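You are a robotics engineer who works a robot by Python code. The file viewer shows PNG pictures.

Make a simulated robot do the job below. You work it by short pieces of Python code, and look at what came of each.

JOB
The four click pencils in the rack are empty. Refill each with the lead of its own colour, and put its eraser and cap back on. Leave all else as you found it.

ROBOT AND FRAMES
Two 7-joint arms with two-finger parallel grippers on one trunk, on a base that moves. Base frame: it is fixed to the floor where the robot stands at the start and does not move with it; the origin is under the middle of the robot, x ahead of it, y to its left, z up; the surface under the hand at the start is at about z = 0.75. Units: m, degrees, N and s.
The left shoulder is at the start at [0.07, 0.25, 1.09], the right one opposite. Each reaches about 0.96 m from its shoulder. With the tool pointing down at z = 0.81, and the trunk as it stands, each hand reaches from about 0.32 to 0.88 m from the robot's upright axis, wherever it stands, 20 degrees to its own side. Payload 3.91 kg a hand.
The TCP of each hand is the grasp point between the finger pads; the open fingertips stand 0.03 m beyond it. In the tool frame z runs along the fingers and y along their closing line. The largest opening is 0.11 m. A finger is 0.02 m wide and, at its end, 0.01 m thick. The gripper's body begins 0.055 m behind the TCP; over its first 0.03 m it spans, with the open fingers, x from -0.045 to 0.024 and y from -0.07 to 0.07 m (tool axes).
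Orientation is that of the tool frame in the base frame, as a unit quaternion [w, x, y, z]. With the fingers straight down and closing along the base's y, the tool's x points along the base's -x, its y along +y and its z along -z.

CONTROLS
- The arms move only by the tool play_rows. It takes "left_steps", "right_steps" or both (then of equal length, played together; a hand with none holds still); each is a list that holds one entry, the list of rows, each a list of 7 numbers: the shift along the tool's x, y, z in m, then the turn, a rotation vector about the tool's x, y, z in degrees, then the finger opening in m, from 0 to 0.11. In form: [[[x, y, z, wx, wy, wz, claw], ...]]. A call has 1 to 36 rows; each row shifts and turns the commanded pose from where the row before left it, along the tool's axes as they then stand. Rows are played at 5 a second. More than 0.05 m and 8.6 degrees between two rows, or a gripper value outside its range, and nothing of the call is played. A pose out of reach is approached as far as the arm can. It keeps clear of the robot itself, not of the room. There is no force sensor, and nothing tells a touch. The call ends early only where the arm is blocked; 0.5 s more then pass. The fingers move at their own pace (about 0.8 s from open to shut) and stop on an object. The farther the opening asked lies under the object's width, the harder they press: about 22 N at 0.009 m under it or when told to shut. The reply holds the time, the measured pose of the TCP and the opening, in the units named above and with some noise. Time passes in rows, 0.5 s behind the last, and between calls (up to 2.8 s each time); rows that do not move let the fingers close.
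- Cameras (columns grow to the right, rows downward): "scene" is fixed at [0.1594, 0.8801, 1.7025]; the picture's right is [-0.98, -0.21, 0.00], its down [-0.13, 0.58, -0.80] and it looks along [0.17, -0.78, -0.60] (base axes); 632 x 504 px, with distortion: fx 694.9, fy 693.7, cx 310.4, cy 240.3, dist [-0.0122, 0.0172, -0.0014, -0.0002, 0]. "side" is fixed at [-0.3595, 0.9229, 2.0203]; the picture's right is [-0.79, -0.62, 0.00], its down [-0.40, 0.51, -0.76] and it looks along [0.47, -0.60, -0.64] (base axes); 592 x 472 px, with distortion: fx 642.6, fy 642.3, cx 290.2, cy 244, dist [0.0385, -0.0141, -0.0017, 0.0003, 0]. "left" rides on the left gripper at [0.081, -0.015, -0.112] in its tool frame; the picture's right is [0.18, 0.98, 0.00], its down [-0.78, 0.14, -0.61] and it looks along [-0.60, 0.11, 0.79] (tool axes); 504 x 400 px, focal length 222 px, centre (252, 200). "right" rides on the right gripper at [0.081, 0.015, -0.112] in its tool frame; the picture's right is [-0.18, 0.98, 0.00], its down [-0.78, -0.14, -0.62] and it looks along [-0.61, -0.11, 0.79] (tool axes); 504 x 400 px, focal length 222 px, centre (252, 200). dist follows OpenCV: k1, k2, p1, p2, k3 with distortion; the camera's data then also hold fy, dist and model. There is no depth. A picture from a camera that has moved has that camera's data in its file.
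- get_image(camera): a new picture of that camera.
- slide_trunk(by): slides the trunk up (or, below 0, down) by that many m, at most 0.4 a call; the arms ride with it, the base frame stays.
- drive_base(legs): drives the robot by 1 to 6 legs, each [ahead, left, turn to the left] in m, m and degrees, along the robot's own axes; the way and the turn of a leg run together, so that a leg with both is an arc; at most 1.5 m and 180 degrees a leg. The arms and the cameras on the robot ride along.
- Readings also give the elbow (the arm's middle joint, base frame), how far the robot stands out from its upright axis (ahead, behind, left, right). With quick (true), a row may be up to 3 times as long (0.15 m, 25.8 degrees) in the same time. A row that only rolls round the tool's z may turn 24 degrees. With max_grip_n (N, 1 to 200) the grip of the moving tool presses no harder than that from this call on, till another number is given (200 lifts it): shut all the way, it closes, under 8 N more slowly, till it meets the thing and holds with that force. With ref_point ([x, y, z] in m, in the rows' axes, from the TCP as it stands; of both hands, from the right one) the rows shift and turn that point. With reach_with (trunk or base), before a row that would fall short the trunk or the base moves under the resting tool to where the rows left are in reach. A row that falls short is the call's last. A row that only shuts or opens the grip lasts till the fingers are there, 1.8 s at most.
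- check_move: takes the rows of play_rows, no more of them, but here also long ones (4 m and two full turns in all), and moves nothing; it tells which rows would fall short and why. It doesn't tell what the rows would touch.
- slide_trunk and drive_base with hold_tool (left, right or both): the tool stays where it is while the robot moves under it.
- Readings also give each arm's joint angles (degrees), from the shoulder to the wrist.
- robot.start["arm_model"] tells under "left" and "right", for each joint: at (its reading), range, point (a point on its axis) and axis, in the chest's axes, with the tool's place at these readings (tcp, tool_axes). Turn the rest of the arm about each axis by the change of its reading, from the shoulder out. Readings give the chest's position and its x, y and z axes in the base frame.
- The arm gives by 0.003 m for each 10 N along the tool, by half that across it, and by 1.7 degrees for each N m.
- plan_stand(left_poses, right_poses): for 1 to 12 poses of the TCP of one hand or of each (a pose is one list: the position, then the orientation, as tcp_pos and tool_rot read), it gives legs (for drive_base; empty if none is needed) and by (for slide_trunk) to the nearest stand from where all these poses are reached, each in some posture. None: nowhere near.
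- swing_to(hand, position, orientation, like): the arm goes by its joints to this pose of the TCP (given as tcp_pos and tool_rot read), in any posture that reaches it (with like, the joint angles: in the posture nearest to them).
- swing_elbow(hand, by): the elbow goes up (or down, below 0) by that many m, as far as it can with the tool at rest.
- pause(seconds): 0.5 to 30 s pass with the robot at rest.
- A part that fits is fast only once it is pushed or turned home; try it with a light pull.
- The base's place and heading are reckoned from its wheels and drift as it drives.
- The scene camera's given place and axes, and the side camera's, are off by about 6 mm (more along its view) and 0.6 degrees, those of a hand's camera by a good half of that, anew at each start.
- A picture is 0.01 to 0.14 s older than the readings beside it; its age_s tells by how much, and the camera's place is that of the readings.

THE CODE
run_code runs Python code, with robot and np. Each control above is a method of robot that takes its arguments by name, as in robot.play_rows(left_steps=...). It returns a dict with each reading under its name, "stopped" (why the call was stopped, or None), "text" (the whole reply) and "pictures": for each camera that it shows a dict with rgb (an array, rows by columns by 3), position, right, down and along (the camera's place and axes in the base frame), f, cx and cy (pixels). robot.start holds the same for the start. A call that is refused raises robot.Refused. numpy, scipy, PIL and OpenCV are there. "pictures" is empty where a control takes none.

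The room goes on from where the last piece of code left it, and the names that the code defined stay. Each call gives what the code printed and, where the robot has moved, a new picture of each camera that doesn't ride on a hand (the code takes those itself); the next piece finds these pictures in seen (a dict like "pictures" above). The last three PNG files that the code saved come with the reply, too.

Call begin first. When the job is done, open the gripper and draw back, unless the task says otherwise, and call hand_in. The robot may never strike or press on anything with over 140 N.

Request:
begin()

```text
The code runs in /workdir/runs/start0.
time_s: 0.0
left_tcp_pos: [0.6485, 0.2112, 1.0479]
left_tool_rot: [-0.001, -0.001, 1.0, -0.001]
left_gripper_width: 0.1099
left_joint angles: [87.4, 33.3, -62.8, 85.0, 85.0, -115.3, 50.1]
left_elbow: [0.4149, 0.4517, 1.0845]
right_tcp_pos: [0.4362, -0.2485, 1.0608]
right_tool_rot: [0.0, 0.0, 1.0, 0.0]
right_gripper_width: 0.1103
right_joint angles: [87.5, 53.5, -58.1, 124.4, -73.5, 115.2, -105.9]
right_elbow: [0.3223, -0.5602, 1.089]
trunk travel left (down, up): [-0.525, 0.415]
robot x, y, heading: [-0.0016, -0.0021, 0.3]
stands out: [0.706, 0.29, 0.541, 0.642]
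chest position: [0.0048, 0.0001, 1.0901]
chest axes: [[1.0, 0.0, -0.004], [0.0, 1.0, 0.0004], [0.004, -0.0004, 1.0]]
at 0 s; pictures: scene, side
```

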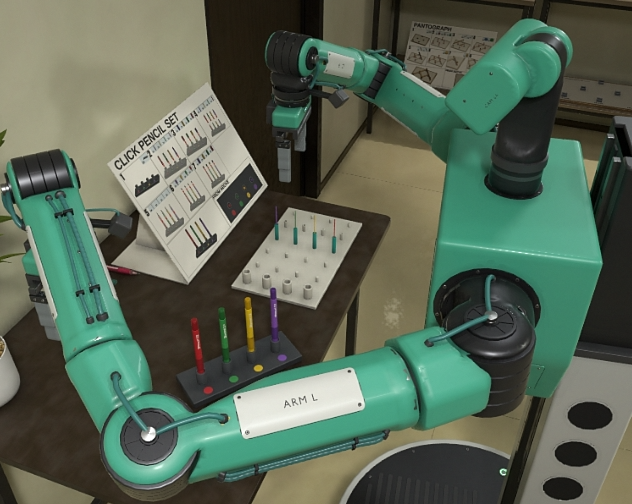

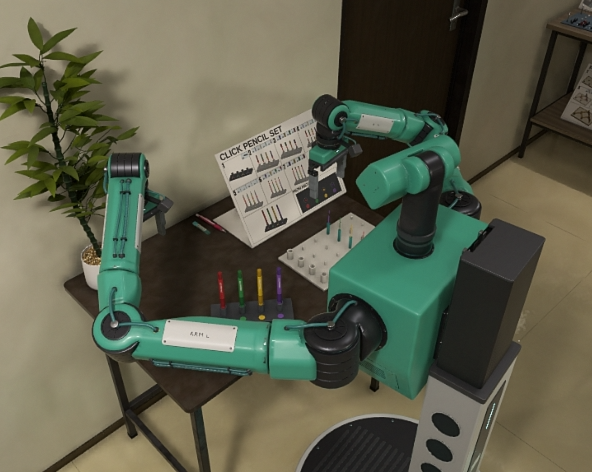

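```python
from PIL import Image
import cv2, json
print(robot.start.keys())
print(robot.start['arm_model'])
def save(rgb,name,scale=2,crop=None):
    im=Image.fromarray(np.asarray(rgb).astype(np.uint8))
    if crop: im=im.crop(crop)
    im=im.resize((int(im.width*scale),int(im.height*scale)),Image.LANCZOS)
    im.save(name)
L=robot.get_image(camera='left'); R=robot.get_image(camera='right')
print(L['text']); print(R['text'])
print({k:v for k,v in L['pictures']['left'].items() if k!='rgb'})
save(L['pictures']['left']['rgb'],'l.png'); save(R['pictures']['right']['rgb'],'r.png')
save(robot.start['pictures']['scene']['rgb'],'s.png',4,(90,70,390,420))
```

```text
dict_keys(['stopped', 'text', 'time_s', 'left_tcp_pos', 'left_tool_rot', 'left_gripper_width', 'left_joint angles', 'left_elbow', 'right_tcp_pos', 'right_tool_rot', 'right_gripper_width', 'right_joint angles', 'right_elbow', 'trunk travel left (down, up)', 'robot x, y, heading', 'stands out', 'chest position', 'chest axes', 'pictures', 'arm_model'])
{'left': {'at': [87.41, 33.32, -62.84, 85.03, 85.05, -115.31, 50.06], 'range': [[-66.0, 170.0], [-23.0, 147.0], [-147.0, 147.0], [2.0, 144.0], [-164.0, 164.0], [-115.0, 115.0], [-172.0, 172.0]], 'point': [[0.0656, 0.1748, 0.0005], [0.0656, 0.2504, 0.0005], [0.1658, 0.3163, -0.0036], [0.4098, 0.4552, -0.0046], [0.4939, 0.3854, 0.0451], [0.6392, 0.211, 0.1537], [0.6396, 0.211, 0.0987]], 'axis': [[0.0, -1.0, 0.0004], [0.0411, 0.0004, 0.9992], [-0.835, -0.5492, 0.0345], [0.214, -0.3818, -0.8991], [-0.5774, 0.693, -0.4317], [-0.7665, -0.6422, -0.0057], [-0.0073, -0.0001, 1.0]], 'slides': [False, False, False, False, False, False, False], 'tcp': [0.6405, 0.2111, -0.0363], 'tool_axes': [[-1.0, -0.0002, -0.0073], [-0.0002, 1.0, 0.0001], [0.0073, 0.0001, -1.0]]}, 'right': {'at': [87.47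, 53.54, -58.08, 124.38, -73.52, 115.16, -105.91], 'range': [[-66.0, 170.0], [-23.0, 147.0], [-147.0, 147.0], [2.0, 144.0], [-164.0, 164.0], [-115.0, 115.0], [-172.0, 172.0]], 'point': [[0.0656, -0.174, 0.0007], [0.0656, -0.2496, 0.0007], [0.1369, -0.3461, -0.0021], [0.3172, -0.5612, 0.0013], [0.364, -0.4657, 0.057], [0.4257, -0.2467, 0.1643], [0.4261, -0.2467, 0.1093]], 'axis': [[0.0, -1.0, 0.0004], [-0.0402, -0.0004, -0.9992], [0.5938, -0.8043, -0.0236], [-0.3908, -0.3139, 0.8653], [0.2452, 0.8706, 0.4265], [-0.9616, 0.2742, -0.007], [0.0071, -0.0005, -1.0]], 'slides': [False, False, False, False, False, False, False], 'tcp': [0.427, -0.2468, -0.0257], 'tool_axes': [[-1.0, 0.0001, -0.0071], [0.0001, 1.0, -0.0005], [0.0071, -0.0005, -1.0]]}}
taken
taken
{'position': array([0.5666, 0.196 , 1.1603]), 'right': array([-0.1781,  0.9841,  0.0011]), 'down': array([0.7765, 0.1398, 0.6144]), 'along': array([ 0.6044,  0.1102, -0.7891]), 'f': 221.5, 'cx': 252.0, 'cy': 200.0, 'age_s': 0.024}
at 0 s; pictures: l.png, r.png, s.png
```

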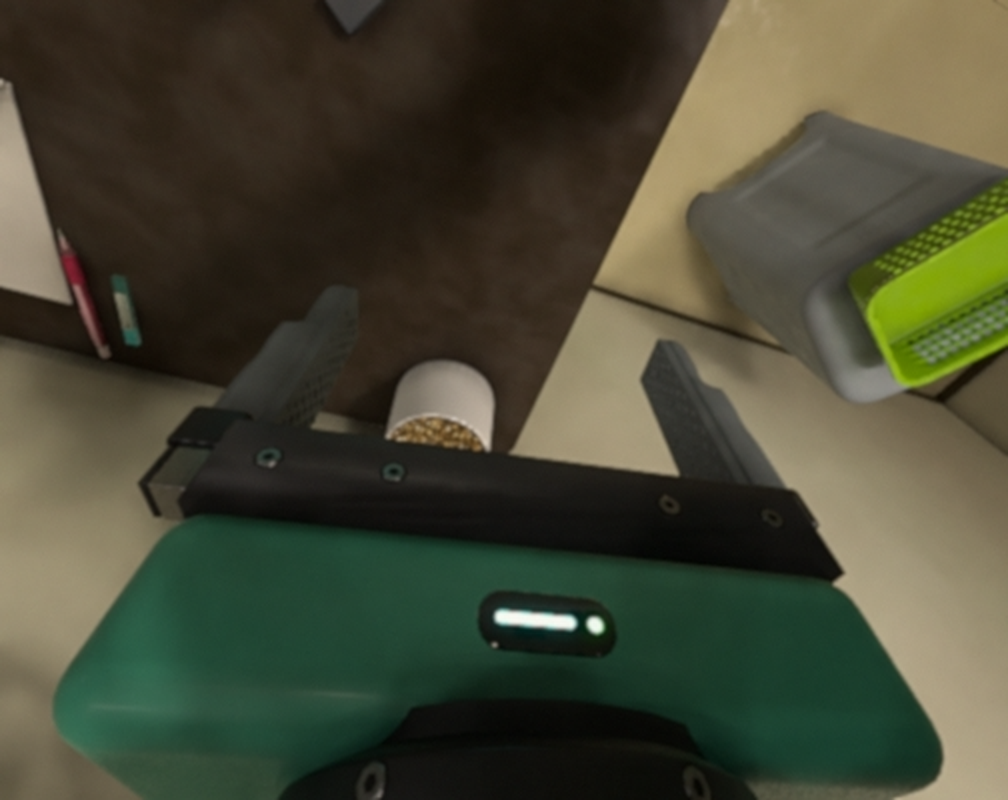

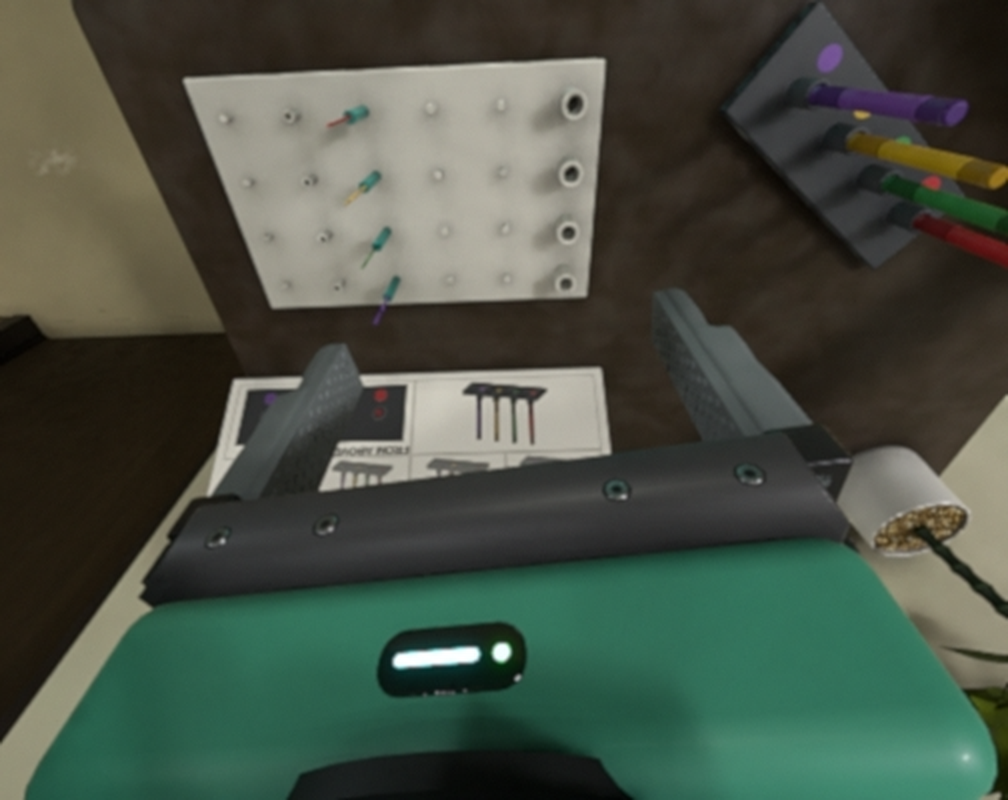

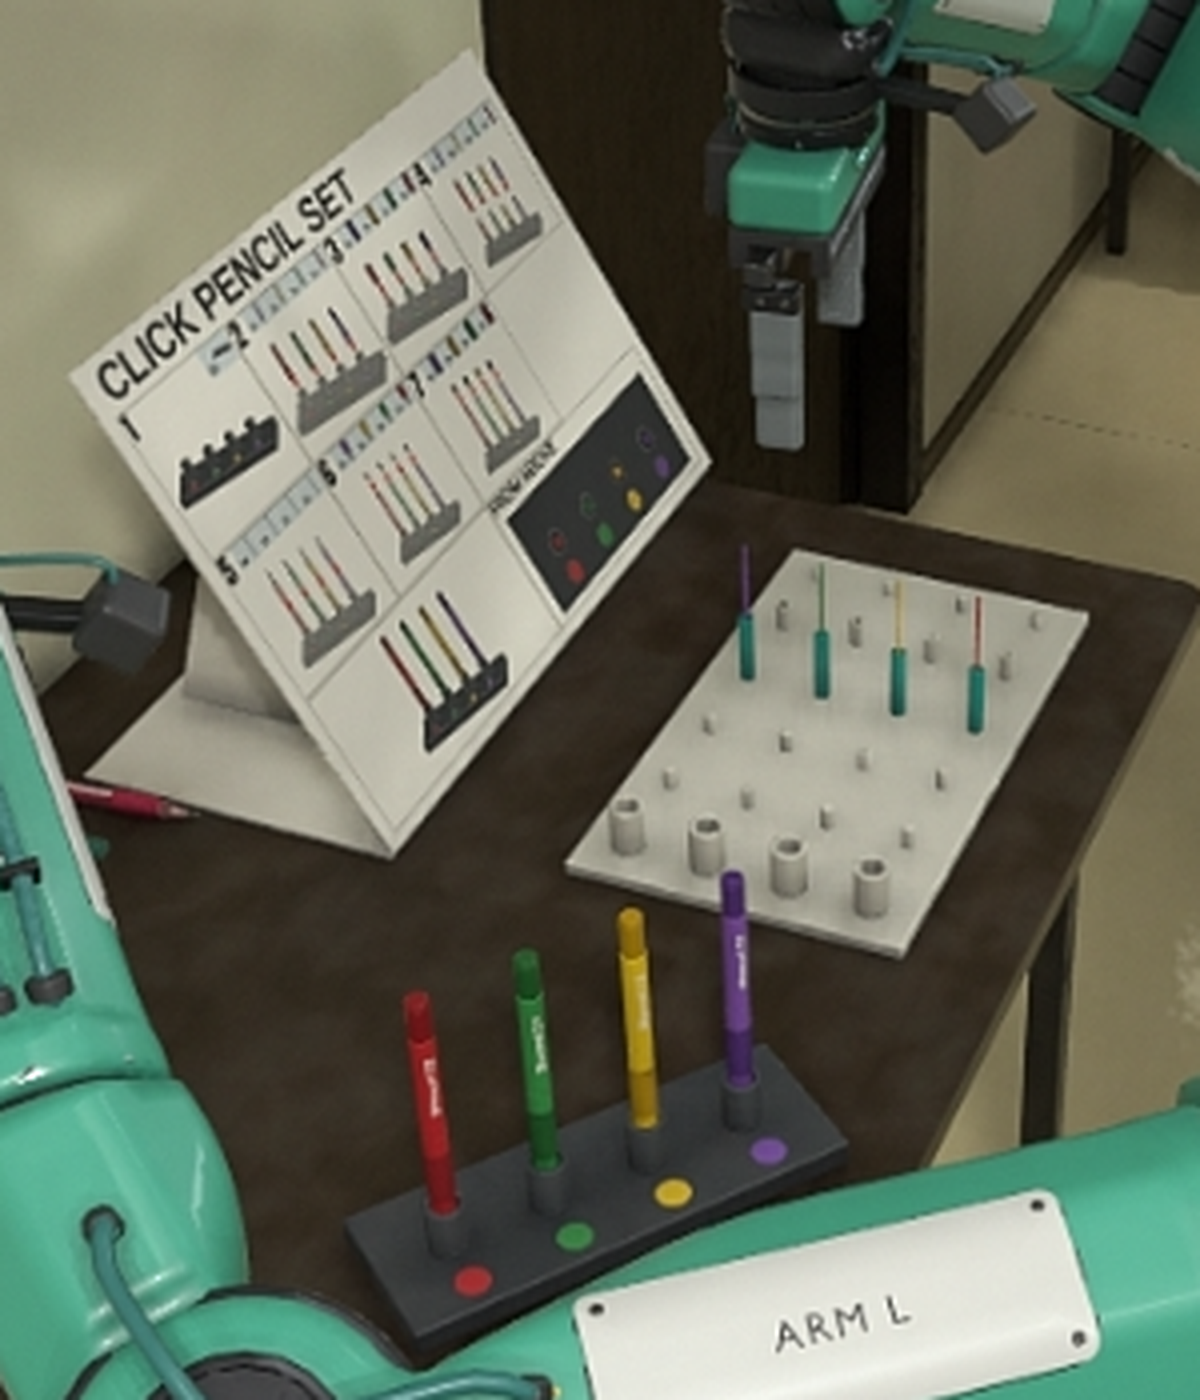

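```python
from scipy.spatial.transform import Rotation as Rot
np.set_printoptions(precision=4,suppress=True,linewidth=150)
print({k:v for k,v in robot.start['pictures']['scene'].items() if k!='rgb'})
print({k:v for k,v in R['pictures']['right'].items() if k!='rgb'})
print(R.keys())
def Kd(p):
    K=np.array([[p['f'],0,p['cx']],[0,p.get('fy',p['f']),p['cy']],[0,0,1.]])
    return K,np.array(p.get('dist',[0,0,0,0,0]),float)
def ray(p,uv):
    K,d=Kd(p)
    n=cv2.undistortPoints(np.array([[uv]],float),K,d)[0,0]
    v=n[0]*np.array(p['right'])+n[1]*np.array(p['down'])+np.array(p['along'])
    return np.array(p['position'],float),v/np.linalg.norm(v)
def proj(p,X):
    K,d=Kd(p)
    M=np.array([p['right'],p['down'],p['along']])
    Xc=(np.atleast_2d(X)-p['position'])@M.T
    uv,_=cv2.projectPoints(Xc.astype(float),np.zeros(3),np.zeros(3),K,d)
    return uv.reshape(-1,2).squeeze()
def tri(obs):
    A=np.zeros((3,3));b=np.zeros(3);rs=[]
    for p,uv in obs:
        o,v=ray(p,uv);P=np.eye(3)-np.outer(v,v);A+=P;b+=P@o;rs.append((o,P))
    X=np.linalg.solve(A,b)
    return X,np.array([np.linalg.norm(P@(X-o)) for o,P in rs])
def onz(p,uv,z):
    o,v=ray(p,uv);return o+v*(z-o[2])/v[2]
S0=robot.start['pictures']['scene'];R0=R['pictures']['right'];SD0=robot.start['pictures']['side']
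s=lambda x,y:(90+x/4,70+y/4)
r=lambda x,y:(x/2,y/2)
for n,a,b in [('purple top',s(733,876),r(958,112)),('yellow top',s(631,914),r(1000,176)),('purple dot',s(768,1151),r(830,58)),('red dot',s(473,1281),r(932,184)),
  ('tray c1',s(904,948),r(605,59)),('tray c2',s(567,863),r(587,296)),('tray c3',s(1088,613),r(185,78)),('tray c4',s(795,549),r(272,308)),
  ('red lead top',s(978,598),r(329,126)),('purple lead top',s(745,546),r(375,323)),('red holder top',s(976,668),r(349,118)),('card bl',s(393,856),r(601,368)),('card br',s(711,461),r(233,379))]:
    print(n,tri([(S0,a),(R0,b)]))
```

```text
{'position': array([0.1594, 0.8801, 1.7025]), 'right': array([-0.9776, -0.2103,  0.    ]), 'down': array([-0.1254,  0.583 , -0.8027]), 'along': array([ 0.1688, -0.7848, -0.5964]), 'f': 694.9, 'cx': 310.4, 'cy': 240.3, 'fy': 693.7, 'dist': array([-0.0122,  0.0172, -0.0014, -0.0002,  0.    ]), 'model': 'radial', 'age_s': 0.062}
{'position': array([ 0.3539, -0.2342,  1.1731]), 'right': array([ 0.1778,  0.9841, -0.0005]), 'down': array([ 0.7754, -0.1397,  0.616 ]), 'along': array([ 0.606 , -0.1098, -0.7878]), 'f': 221.5, 'cx': 252.0, 'cy': 200.0, 'age_s': 0.033}
dict_keys(['stopped', 'text', 'taken', 'pictures'])
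purple top (array([ 0.4178, -0.0126,  0.907 ]), array([0.0003, 0.0003]))
yellow top (array([0.4539, 0.0221, 0.9079]), array([0.0004, 0.0004]))
purple dot (array([0.4007, 0.0046, 0.7557]), array([0.0011, 0.0011]))
red dot (array([0.5075, 0.1119, 0.7592]), array([0.0015, 0.0015]))
tray c1 (array([ 0.3709, -0.1587,  0.7444]), array([0.0002, 0.0002]))
tray c2 (array([ 0.5608, -0.1851,  0.7469]), array([0.0019, 0.0019]))
tray c3 (array([ 0.3248, -0.4881,  0.7346]), array([0.0014, 0.0014]))
tray c4 (array([ 0.5186, -0.5184,  0.7353]), array([0.0033, 0.0033]))
red lead top (array([ 0.3707, -0.3555,  0.829 ]), array([0.0003, 0.0003]))
purple lead top (array([ 0.5104, -0.3751,  0.8326]), array([0.0028, 0.0028]))
red holder top (array([ 0.3709, -0.3554,  0.7813]), array([0.0003, 0.0003]))
card bl (array([ 0.6546, -0.1745,  0.7443]), array([0.0022, 0.0022]))
card br (array([ 0.5973, -0.611 ,  0.734 ]), array([0.0037, 0.0037]))
at 0 s; pictures: none, as the robot has not moved
```

```python
ST=dict(robot.start)
def upd(res):
    for k,v in res.items():
        if k not in('pictures',): ST[k]=v
    return res
def q2R(q): return Rot.from_quat([q[1],q[2],q[3],q[0]]).as_matrix()
def R2q(M):
    q=Rot.from_matrix(M).as_quat(); return [float(q[3]),float(q[0]),float(q[1]),float(q[2])]
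def pose(h): return np.array(ST[h+'_tcp_pos'],float),q2R(ST[h+'_tool_rot'])
GR={'left':0.11,'right':0.11}
def mkrows(p0,R0_,p1,R1,g0,g1=None,step=0.03,astep=7.0,nmin=1):
    if g1 is None:g1=g0
    rv=Rot.from_matrix(R0_.T@R1).as_rotvec()
    n=int(max(nmin,np.ceil(np.linalg.norm(p1-p0)/step),np.ceil(np.degrees(np.linalg.norm(rv))/astep)))
    rows=[];Rc=R0_.copy();dR=Rot.from_rotvec(rv/n).as_matrix()
    for i in range(n):
        d=Rc.T@((p1-p0)/n)
        rows.append([float(x) for x in list(d)+list(np.degrees(rv/n))+[g0+(g1-g0)*(i+1)/n]])
        Rc=Rc@dR
    return rows
def Rdown(yaw=0,pitch=0,roll=0):
    # yaw: heading about base z ; pitch: fingers tilt ahead (90 = level); roll about tool z
    B=np.array([[-1,0,0],[0,1,0],[0,0,-1.]])
    return Rot.from_euler('z',yaw,degrees=True).as_matrix()@Rot.from_euler('y',-pitch,degrees=True).as_matrix()@B@Rot.from_euler('z',roll,degrees=True).as_matrix()
def check(h,p1,R1):
    p0,R0_=pose(h)
    rows=mkrows(p0,R0_,np.array(p1,float),R1,GR[h],step=0.045,astep=8)
    return robot.check_move(**{h+'_steps':[rows]})['text']
ps=[]
for i in range(6):
    res=upd(robot.pause(seconds=0.5)); ps.append(np.r_[res['right_tcp_pos'],res['right_tool_rot'],res['right_gripper_width'],res['left_tcp_pos']])
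print(np.array(ps)); print(res['text']); print(repr(res['right_tcp_pos']))
print(Rdown(0,45))
print(check('right',[0.52,-0.38,1.08],Rdown(-8,45)))
print(check('right',[0.52,-0.38,1.02],Rdown(-8,35)))
```

```text
[[ 0.4362 -0.2481  1.0609  0.      0.      1.      0.      0.1103  0.6485  0.2116  1.048 ]
 [ 0.4362 -0.2481  1.0609  0.      0.      1.      0.      0.1103  0.6485  0.2116  1.048 ]
 [ 0.4362 -0.2481  1.0609  0.      0.      1.      0.      0.1103  0.6485  0.2117  1.0481]
 [ 0.4362 -0.2481  1.0609  0.      0.      1.      0.      0.1103  0.6485  0.2117  1.048 ]
 [ 0.4362 -0.2482  1.0609  0.      0.      1.      0.      0.1103  0.6485  0.2116  1.048 ]
 [ 0.4362 -0.2482  1.0609  0.      0.      1.      0.      0.1103  0.6485  0.2116  1.048 ]]
time_s: 3.1
left_tcp_pos: [0.6485, 0.2116, 1.048]
left_tool_rot: [-0.002, -0.001, 1.0, 0.0]
left_gripper_width: 0.1099
left_joint angles: [87.4, 33.3, -62.8, 85.0, 85.1, -115.4, 50.0]
left_elbow: [0.4149, 0.4517, 1.0845]
right_tcp_pos: [0.4362, -0.2482, 1.0609]
right_tool_rot: [0.0, 0.0, 1.0, 0.0]
right_gripper_width: 0.1103
right_joint angles: [87.5, 53.5, -58.1, 124.3, -73.5, 115.2, -105.8]
right_elbow: [0.3167, -0.5633, 1.0897]
trunk travel left (down, up): [-0.525, 0.415]
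robot x, y, heading: [-0.0016, -0.0021, 0.3]
stands out: [0.707, 0.29, 0.541, 0.642]
chest position: [0.0048, 0.0001, 1.0901]
chest axes: [[1.0, 0.0, -0.004], [0.0, 1.0, 0.0003], [0.004, -0.0003, 1.0]]
[0.4362, -0.2482, 1.0609]
[[-0.7071  0.      0.7071]
 [ 0.      1.      0.    ]
 [-0.7071  0.     -0.7071]]
every row is in reach
every row is in reach
at 3 s; pictures: scene, side
```

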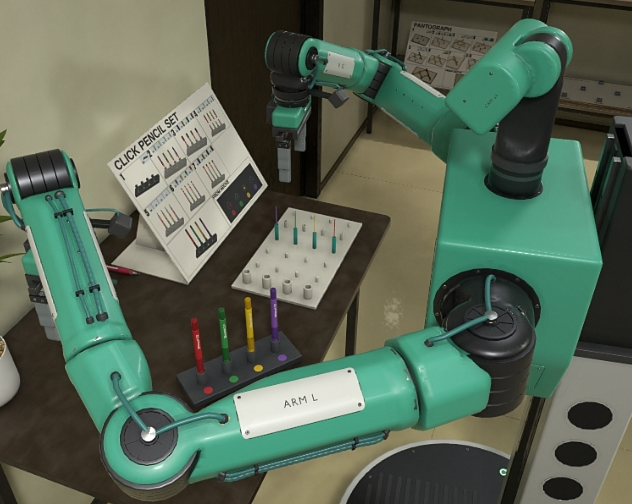

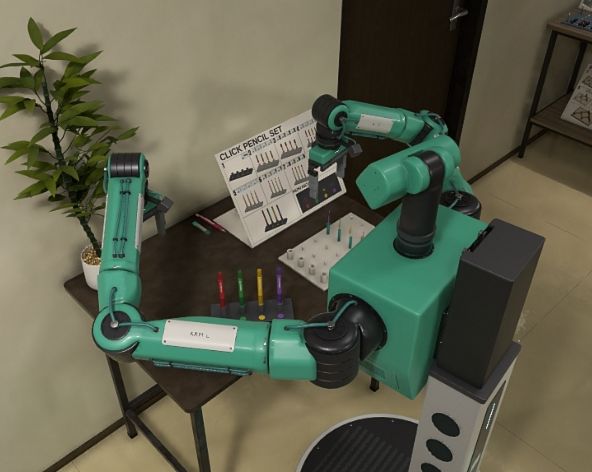

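```python
print(tri([(S0,(107.5,164.5)),(SD0,(218,154))]),tri([(S0,(207.7,82.5)),(SD0,(307,109))]))
print(onz(S0,(107.5,164.5),0.97),onz(S0,(207.7,82.5),0.97))
CMD={h:pose(h) for h in('left','right')}
def play(h,rows,**kw):
    res=None
    for i in range(0,len(rows),36):
        res=upd(robot.play_rows(**{h+'_steps':[rows[i:i+36]]},**kw))
        if res['stopped']:
            print('STOPPED',res['stopped']);break
    return res
def go(h,p1=None,R1=None,g=None,step=0.03,astep=7.0,nmin=1,hold=0,verbose=True,**kw):
    p0,R0_=pose(h)
    p1=p0 if p1 is None else np.array(p1,float)
    R1=R0_ if R1 is None else R1
    g0=GR[h]; g=g0 if g is None else g
    rows=mkrows(p0,R0_,p1,R1,g,g,step,astep,nmin)+[[0,0,0,0,0,0,g]]*hold
    GR[h]=g
    res=play(h,rows,**kw)
    p,Rm=pose(h)
    if verbose: print(h,'at',p,'err mm',(p-p1)*1000,'ang',np.degrees(Rot.from_matrix(Rm@R1.T).as_rotvec()).round(2),'w',ST[h+'_gripper_width'],'t',ST['time_s'])
    return res
def pic(c):
    return robot.get_image(camera=c)['pictures'][c]
res=go('right',[0.54,-0.38,1.0],Rdown(-8,30))
print(res['text'])
P=pic('right'); save(np.rot90(P['rgb'],2),'r.png',3)
```

```text
(array([ 0.8314, -0.2481,  0.9762]), array([0.003, 0.003])) (array([ 0.7009, -0.5193,  1.0532]), array([0.0044, 0.0044]))
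[ 0.8334 -0.2531  0.97  ] [ 0.7643 -0.6885  0.97  ]
right at [ 0.5378 -0.3776  0.9977] err mm [-2.2  2.4 -2.3] ang [ 0.06  0.03 -0.17] w 0.1103 t 5.3
time_s: 5.3
left_tcp_pos: [0.6484, 0.2107, 1.0479]
left_tool_rot: [-0.002, -0.001, 1.0, 0.0]
left_gripper_width: 0.1099
left_joint angles: [87.8, 33.2, -63.0, 84.8, 85.3, -115.4, 50.0]
left_elbow: [0.416, 0.4547, 1.0834]
right_tcp_pos: [0.5378, -0.3776, 0.9977]
right_tool_rot: [0.258, 0.069, 0.964, -0.018]
right_gripper_width: 0.1103
right_joint angles: [86.6, 74.7, -72.8, 124.5, -108.1, 85.4, -123.1]
right_elbow: [0.1956, -0.6308, 1.087]
right joints allow a turn about the tool's z of: [300.0, -50.0]
trunk travel left (down, up): [-0.525, 0.415]
robot x, y, heading: [-0.0016, -0.0021, 0.3]
stands out: [0.706, 0.29, 0.54, 0.708]
chest position: [0.0041, -0.0013, 1.0872]
chest axes: [[1.0, 0.0, -0.0037], [0.0001, 1.0, 0.0007], [0.0037, -0.0007, 1.0]]
at 5 s; pictures: scene, side, r.png
```

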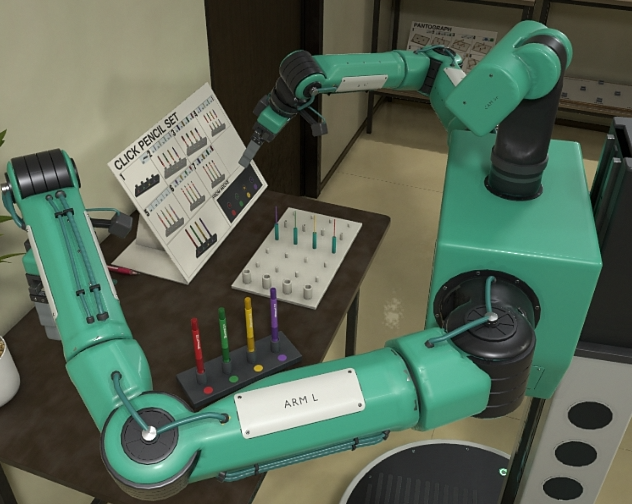

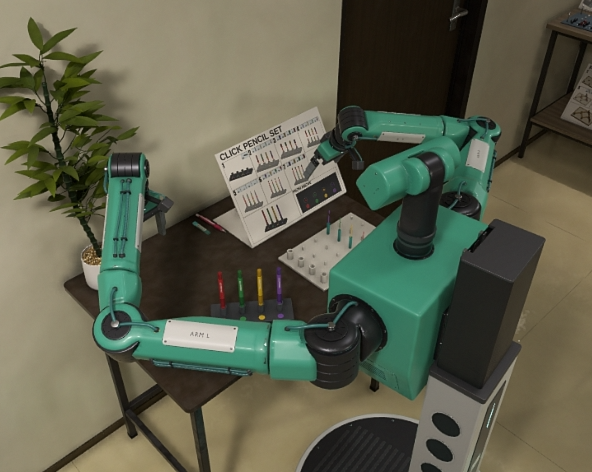

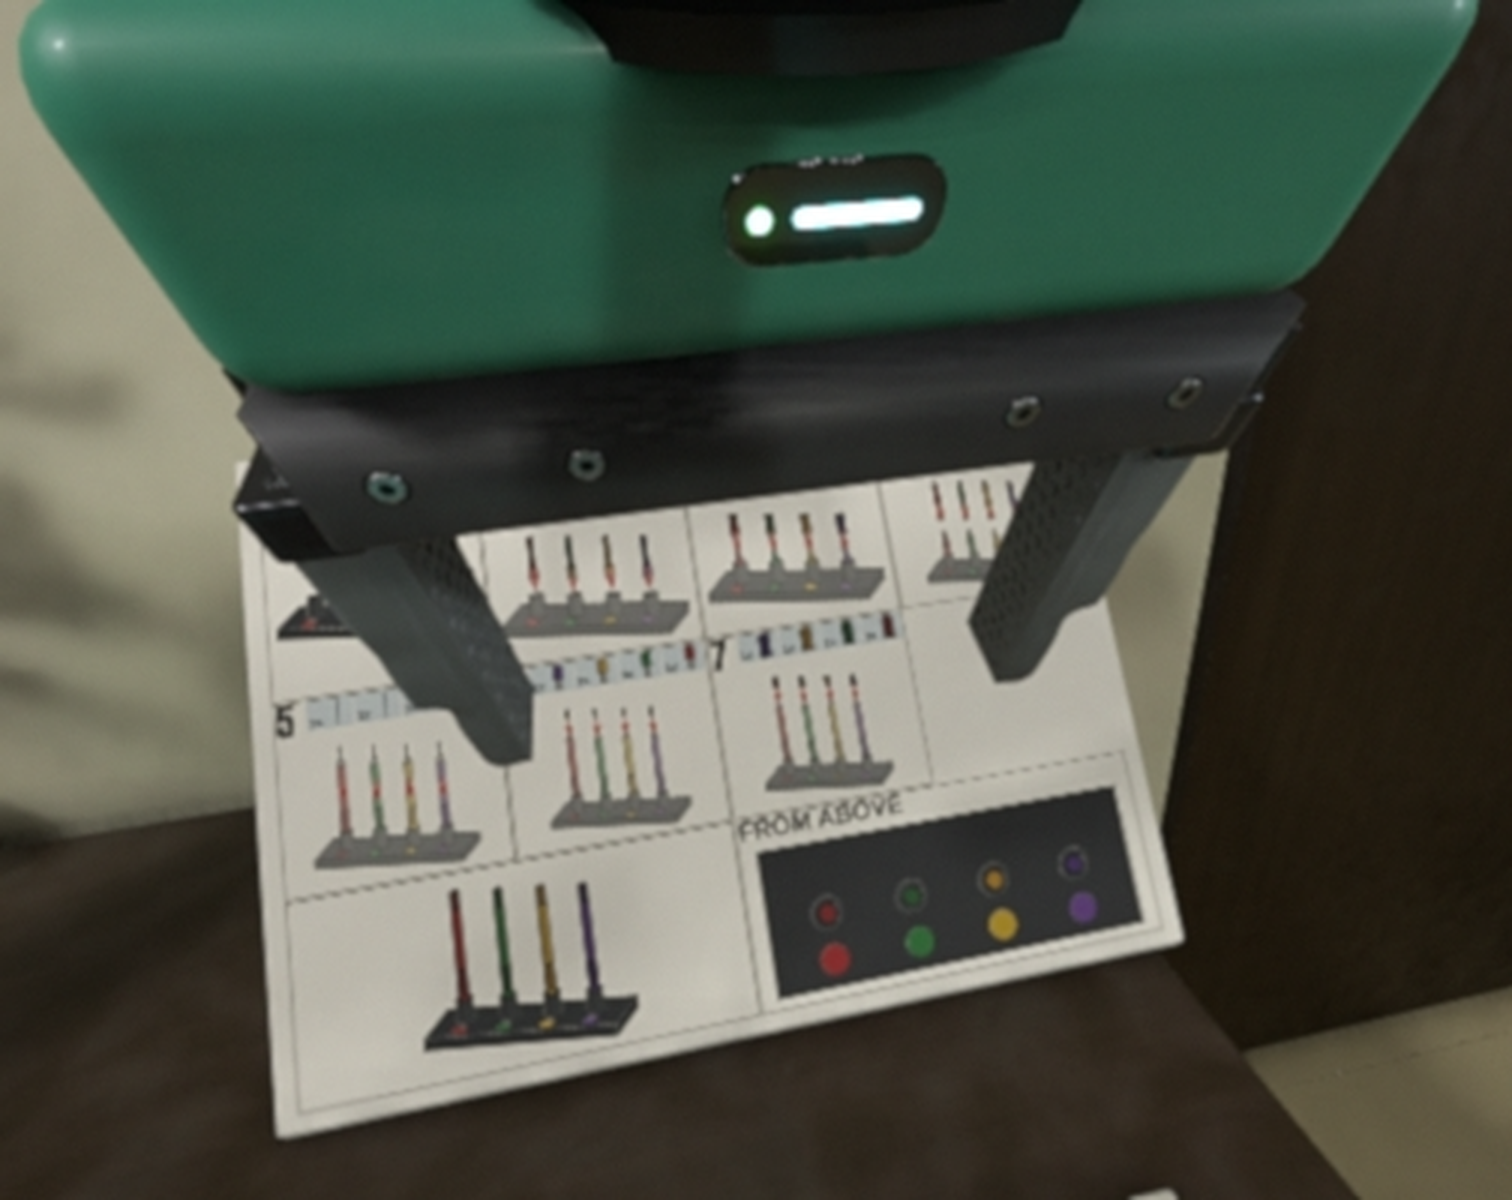

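```python
rr=lambda x,y,s=3:(504-x/s-0.5,400-y/s-0.5)
P=pic('right')
TL=tri([(S0,(107.5,164.5)),(P,rr(237,465))]);BL=tri([(S0,s(393,856)),(P,rr(278,1137)),(R0,r(601,368))]);BR=tri([(S0,s(711,461)),(P,rr(1184,940)),(R0,r(233,379))])
print(TL,BL,BR)
TL,BL,BR=TL[0],BL[0],BR[0]
n=np.cross(BR-BL,TL-BL);n/=np.linalg.norm(n);print(n)
def onplane(p,uv,X0,n):
    o,v=ray(p,uv);return o+v*((X0-o)@n)/(v@n)
for uv in [(390,790),(620,750),(830,720),(600,570),(800,540)]:
    print(onplane(P,rr(*uv),BL,n))
```

```text
(array([ 0.7992, -0.1955,  1.0119]), array([0.0041, 0.0041])) (array([ 0.6542, -0.1734,  0.7463]), array([0.0029, 0.0018, 0.002 ])) (array([ 0.5979, -0.6103,  0.7353]), array([0.0048, 0.0022, 0.0026]))
[-0.8699  0.0999  0.483 ]
[ 0.7146 -0.2408  0.8689]
[ 0.7018 -0.3478  0.868 ]
[ 0.6876 -0.4536  0.8643]
[ 0.7449 -0.356   0.9473]
[ 0.7331 -0.4603  0.9476]
at 5 s; pictures: none, as the robot has not moved
```

```python
def avgpic(c,n=4):
    ps=[pic(c) for i in range(n)]
    p=dict(ps[-1]);p['rgb']=np.mean([q['rgb'].astype(float) for q in ps],0)
    p['diff']=float(np.abs(ps[0]['rgb'].astype(float)-ps[-1]['rgb']).mean())
    return p
go('right',[0.65,-0.33,0.935],Rdown(-7,45),hold=3)
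P=avgpic('right');print(P['diff']); save(np.rot90(P['rgb'],2),'r1.png',4,(60,140,460,400))
go('right',[0.675,-0.42,1.0],Rdown(-7,45),hold=3)
P=avgpic('right'); save(np.rot90(P['rgb'],2),'r2.png',4,(60,140,460,400))
```

```text
right at [ 0.648  -0.3307  0.9362] err mm [-2.  -0.7  1.2] ang [-0.07 -0.01  0.27] w 0.1103 t 7.7
3.036772486772487
right at [ 0.6771 -0.4201  1.0023] err mm [ 2.1 -0.1  2.3] ang [-0.01  0.25  0.16] w 0.1103 t 9.2
at 9 s; pictures: scene, side, r1.png, r2.png
```

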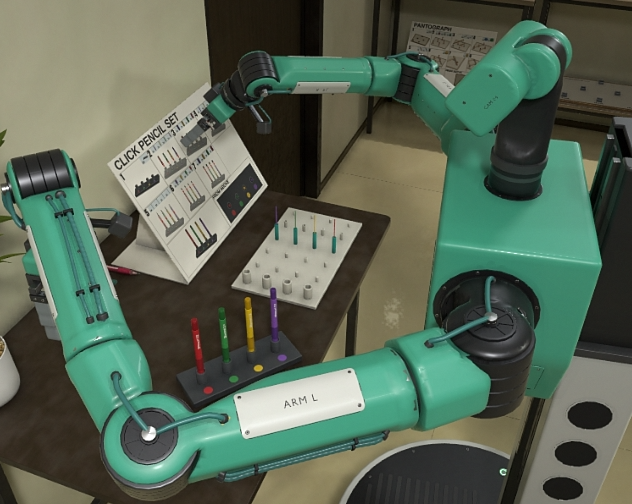

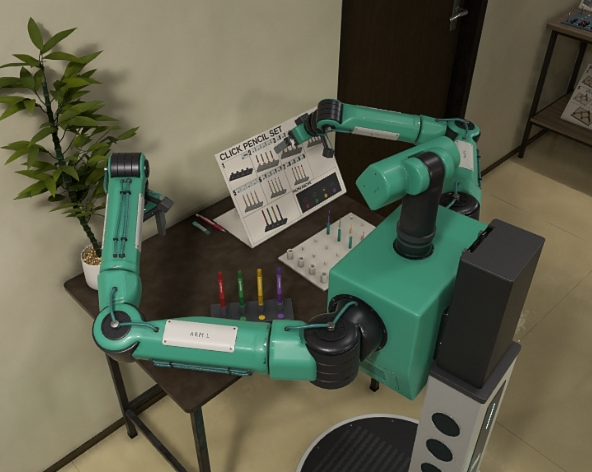

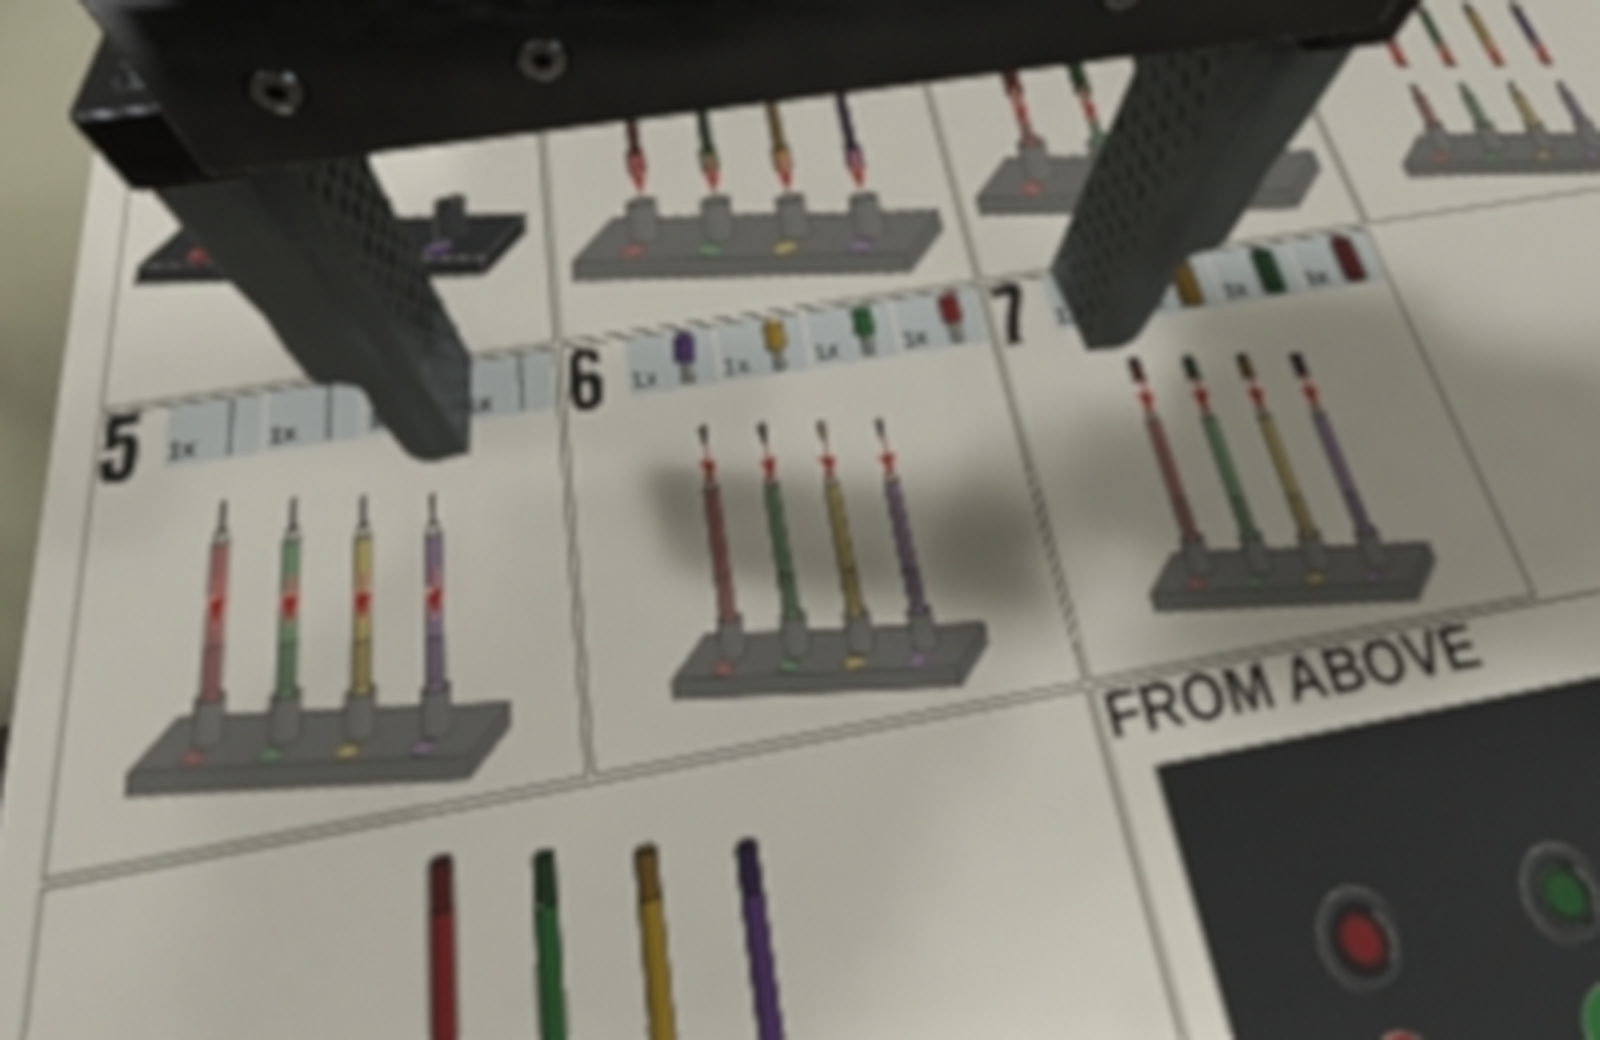

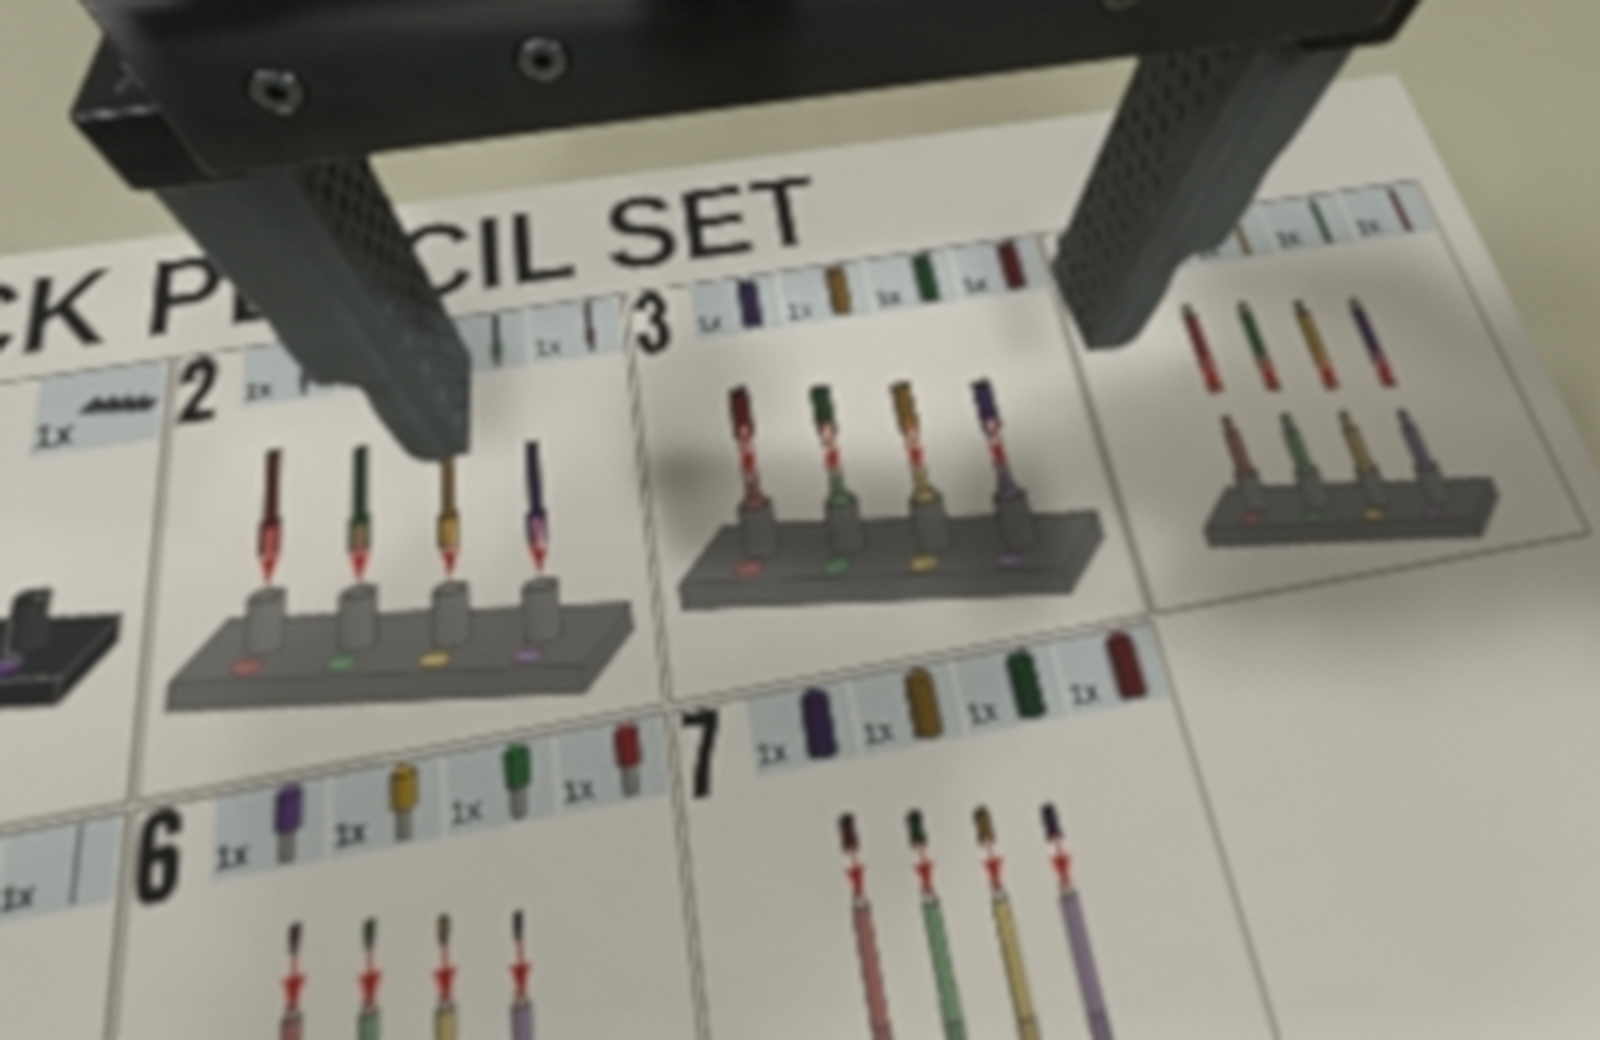

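```python
upd(robot.pause(seconds=1.0))
CMD={h:pose(h) for h in('left','right')}
def go(h,p1=None,R1=None,g=None,step=0.03,astep=7.0,nmin=1,hold=2,verbose=True,**kw):
    p0,R0_=CMD[h]
    p1=p0 if p1 is None else np.array(p1,float)
    R1=R0_ if R1 is None else R1
    g0=GR[h]; g=g0 if g is None else g
    rows=mkrows(p0,R0_,p1,R1,g,g,step,astep,nmin)+[[0,0,0,0,0,0,g]]*hold
    res=play(h,rows,**kw)
    GR[h]=g
    CMD[h]=(p1,R1)
    p,Rm=pose(h)
    if res['stopped']:
        print(res['text']); CMD[h]=(p,Rm)
        raise RuntimeError('stopped')
    if verbose: print(h,'at',p,'err mm',((p-p1)*1000).round(1),'ang',np.degrees(Rot.from_matrix(Rm@R1.T).as_rotvec()).round(2),'w',ST[h+'_gripper_width'],'t',ST['time_s'])
    return res
VIEWS={'left':[],'right':[]}
def view(h,n=4,tag=''):
    p=avgpic(h,n);p['tcp'],p['R']=pose(h);p['tag']=tag;p['w']=ST[h+'_gripper_width'];p['hand']=h
    VIEWS[h].append(p);return p
go('right',[0.55,-0.42,1.0],Rdown(-7,20))
go('right',[0.47,-0.42,0.90],Rdown(-7,0),hold=4)
P=view('right',tag='tray1'); save(np.rot90(P['rgb'],2),'r1.png',3,(0,140,504,400))
go('right',[0.42,-0.45,0.875],Rdown(-7,0),hold=4)
P=view('right',tag='tray2'); save(np.rot90(P['rgb'],2),'r2.png',3,(0,140,504,400))
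print(ST['text'])
```

```text
right at [ 0.5484 -0.4206  0.9981] err mm [-1.6 -0.6 -1.9] ang [ 0.33 -0.1  -0.16] w 0.1103 t 12.0
right at [ 0.4684 -0.4198  0.8985] err mm [-1.6  0.2 -1.5] ang [ 0.33 -0.25 -0.22] w 0.1103 t 13.8
right at [ 0.419  -0.4479  0.8735] err mm [-1.   2.1 -1.5] ang [ 0.33 -0.25 -0.22] w 0.1103 t 15.3
time_s: 15.3
left_tcp_pos: [0.6496, 0.2091, 1.0492]
left_tool_rot: [-0.002, -0.001, 1.0, 0.0]
left_gripper_width: 0.1099
left_joint angles: [87.1, 33.4, -63.2, 85.2, 85.0, -114.8, 50.0]
left_elbow: [0.4132, 0.456, 1.0862]
right_tcp_pos: [0.419, -0.4479, 0.8735]
right_tool_rot: [0.002, 0.063, 0.998, 0.003]
right_gripper_width: 0.1103
right_joint angles: [70.9, 87.8, -75.4, 123.7, -93.2, 86.2, -136.9]
right_elbow: [0.1055, -0.6483, 1.0879]
right joints allow a turn about the tool's z of: [300.0, -30.0]
trunk travel left (down, up): [-0.53, 0.41]
robot x, y, heading: [-0.0016, -0.0021, 0.3]
stands out: [0.706, 0.29, 0.541, 0.723]
chest position: [0.0039, -0.0013, 1.0945]
chest axes: [[1.0, -0.0001, -0.0033], [0.0001, 1.0, 0.001], [0.0033, -0.001, 1.0]]
at 15 s; pictures: scene, side, r1.png, r2.png
```

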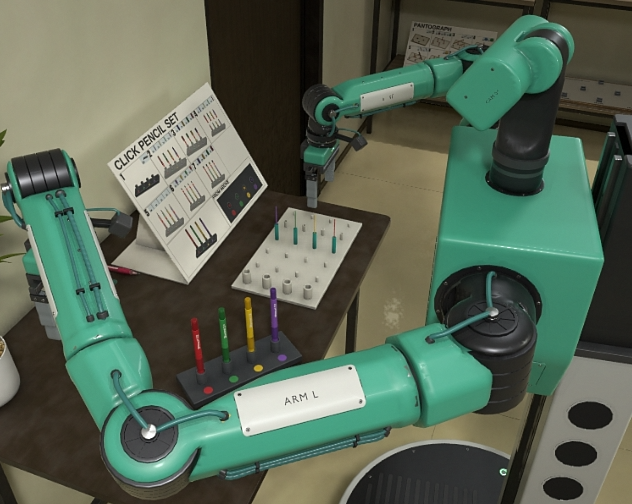

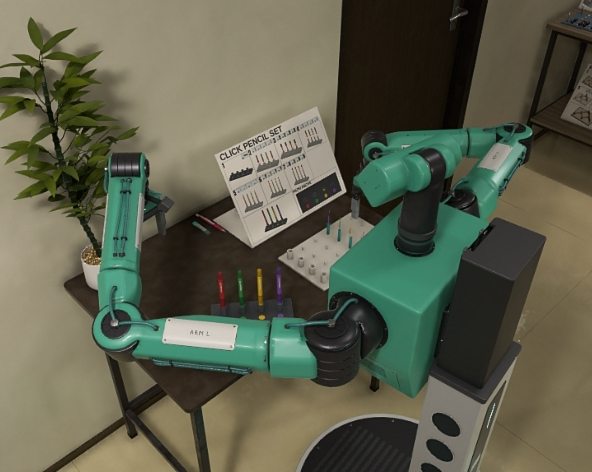

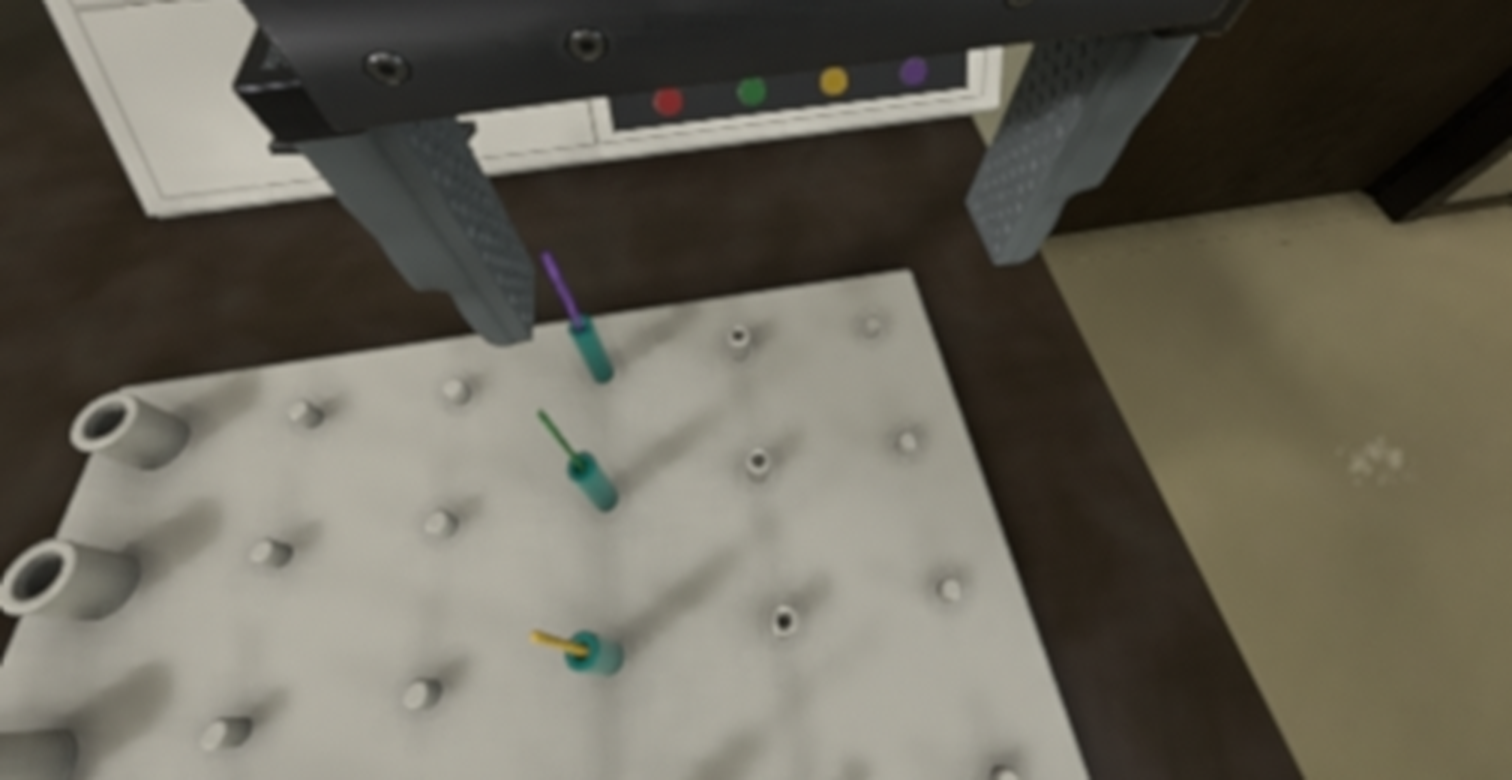

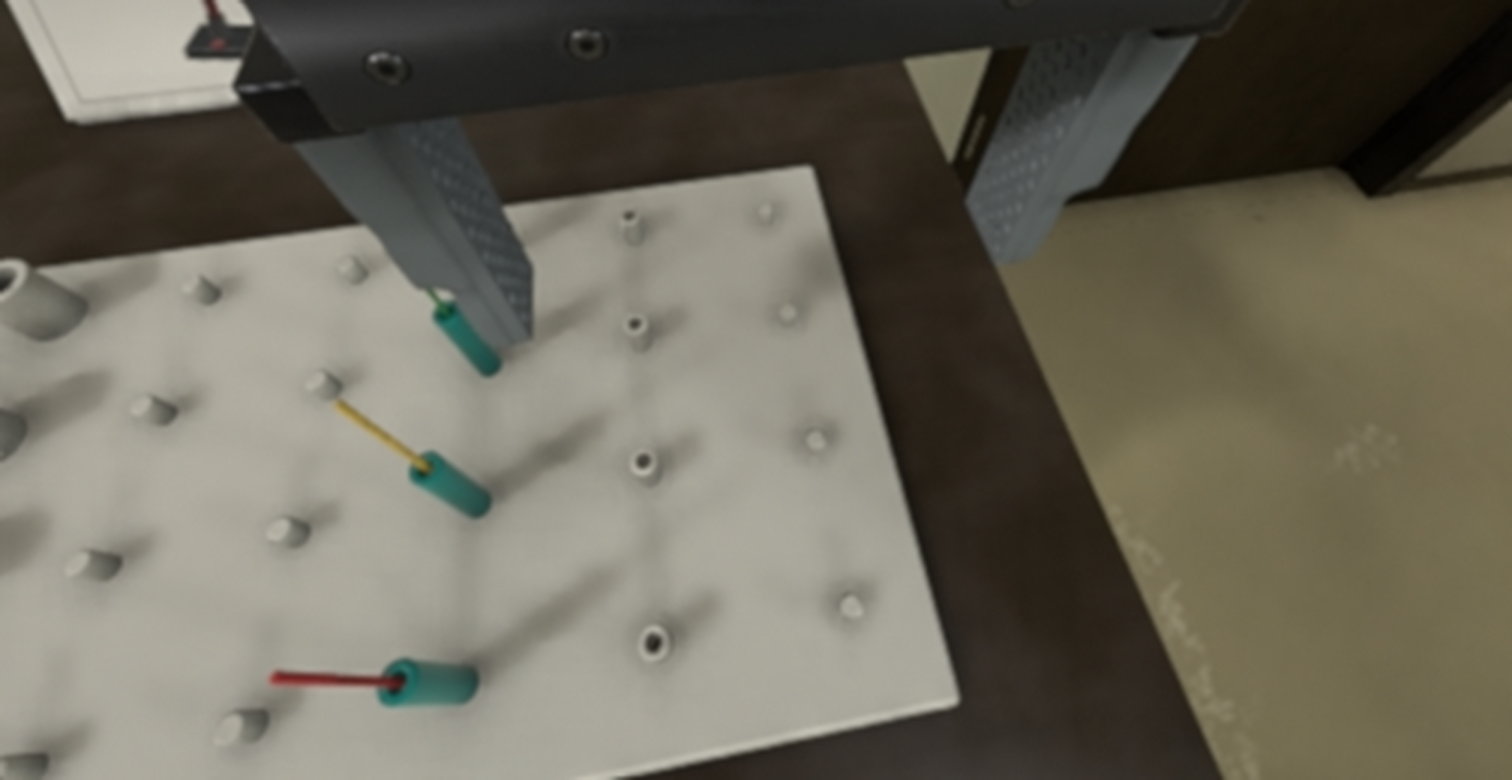

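```python
for i in range(3):
    upd(robot.pause(seconds=1.0)); print(ST['right_tcp_pos'],ST['right_tool_rot'],ST['left_tcp_pos'],ST['chest position'])
for i in range(2):
    go('right',hold=2)
p0=CMD['right'][0].copy()
for d in [(0,0,.01),(0.002,0,.01),(0.002,0.002,.01),(0.0025,0.002,.01),(0.003,0.002,.01),(0.002,0.002,.01),(0,0,0.01),(0,0,0)]:
    go('right',p0+d,hold=3)
```

```text
[0.4192, -0.4478, 0.8735] [0.002, 0.063, 0.998, 0.003] [0.6496, 0.2093, 1.0492] [0.0039, -0.0012, 1.0945]
[0.4192, -0.4478, 0.8735] [0.002, 0.063, 0.998, 0.003] [0.6497, 0.2093, 1.0492] [0.0039, -0.0012, 1.0945]
[0.4192, -0.4478, 0.8735] [0.002, 0.063, 0.998, 0.003] [0.6497, 0.2093, 1.0492] [0.0039, -0.0012, 1.0945]
right at [ 0.4192 -0.4478  0.8735] err mm [-0.8  2.2 -1.5] ang [ 0.33 -0.25 -0.22] w 0.1103 t 19.0
right at [ 0.4192 -0.4478  0.8735] err mm [-0.8  2.2 -1.5] ang [ 0.33 -0.25 -0.22] w 0.1103 t 19.7
right at [ 0.4188 -0.449   0.884 ] err mm [-1.2  1.  -1. ] ang [ 0.33 -0.25 -0.22] w 0.1103 t 20.6
right at [ 0.4214 -0.4476  0.8839] err mm [-0.6  2.4 -1.1] ang [ 0.33 -0.25 -0.22] w 0.1103 t 21.5
right at [ 0.4207 -0.4472  0.8836] err mm [-1.3  0.8 -1.4] ang [ 0.33 -0.25 -0.22] w 0.1103 t 22.4
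right at [ 0.4207 -0.4472  0.8837] err mm [-1.8  0.8 -1.3] ang [ 0.33 -0.25 -0.22] w 0.1103 t 23.3
right at [ 0.4222 -0.4482  0.8821] err mm [-0.8 -0.2 -2.9] ang [ 0.33 -0.25 -0.22] w 0.1103 t 24.2
right at [ 0.4222 -0.4483  0.8821] err mm [ 0.2 -0.3 -2.9] ang [ 0.33 -0.25 -0.22] w 0.1103 t 25.1
right at [ 0.42   -0.4492  0.8817] err mm [ 0.   0.8 -3.3] ang [ 0.33 -0.25 -0.22] w 0.1103 t 26.0
right at [ 0.4202 -0.4495  0.8743] err mm [ 0.2  0.5 -0.7] ang [ 0.33 -0.25 -0.22] w 0.1103 t 26.9
at 27 s; pictures: scene, side
```

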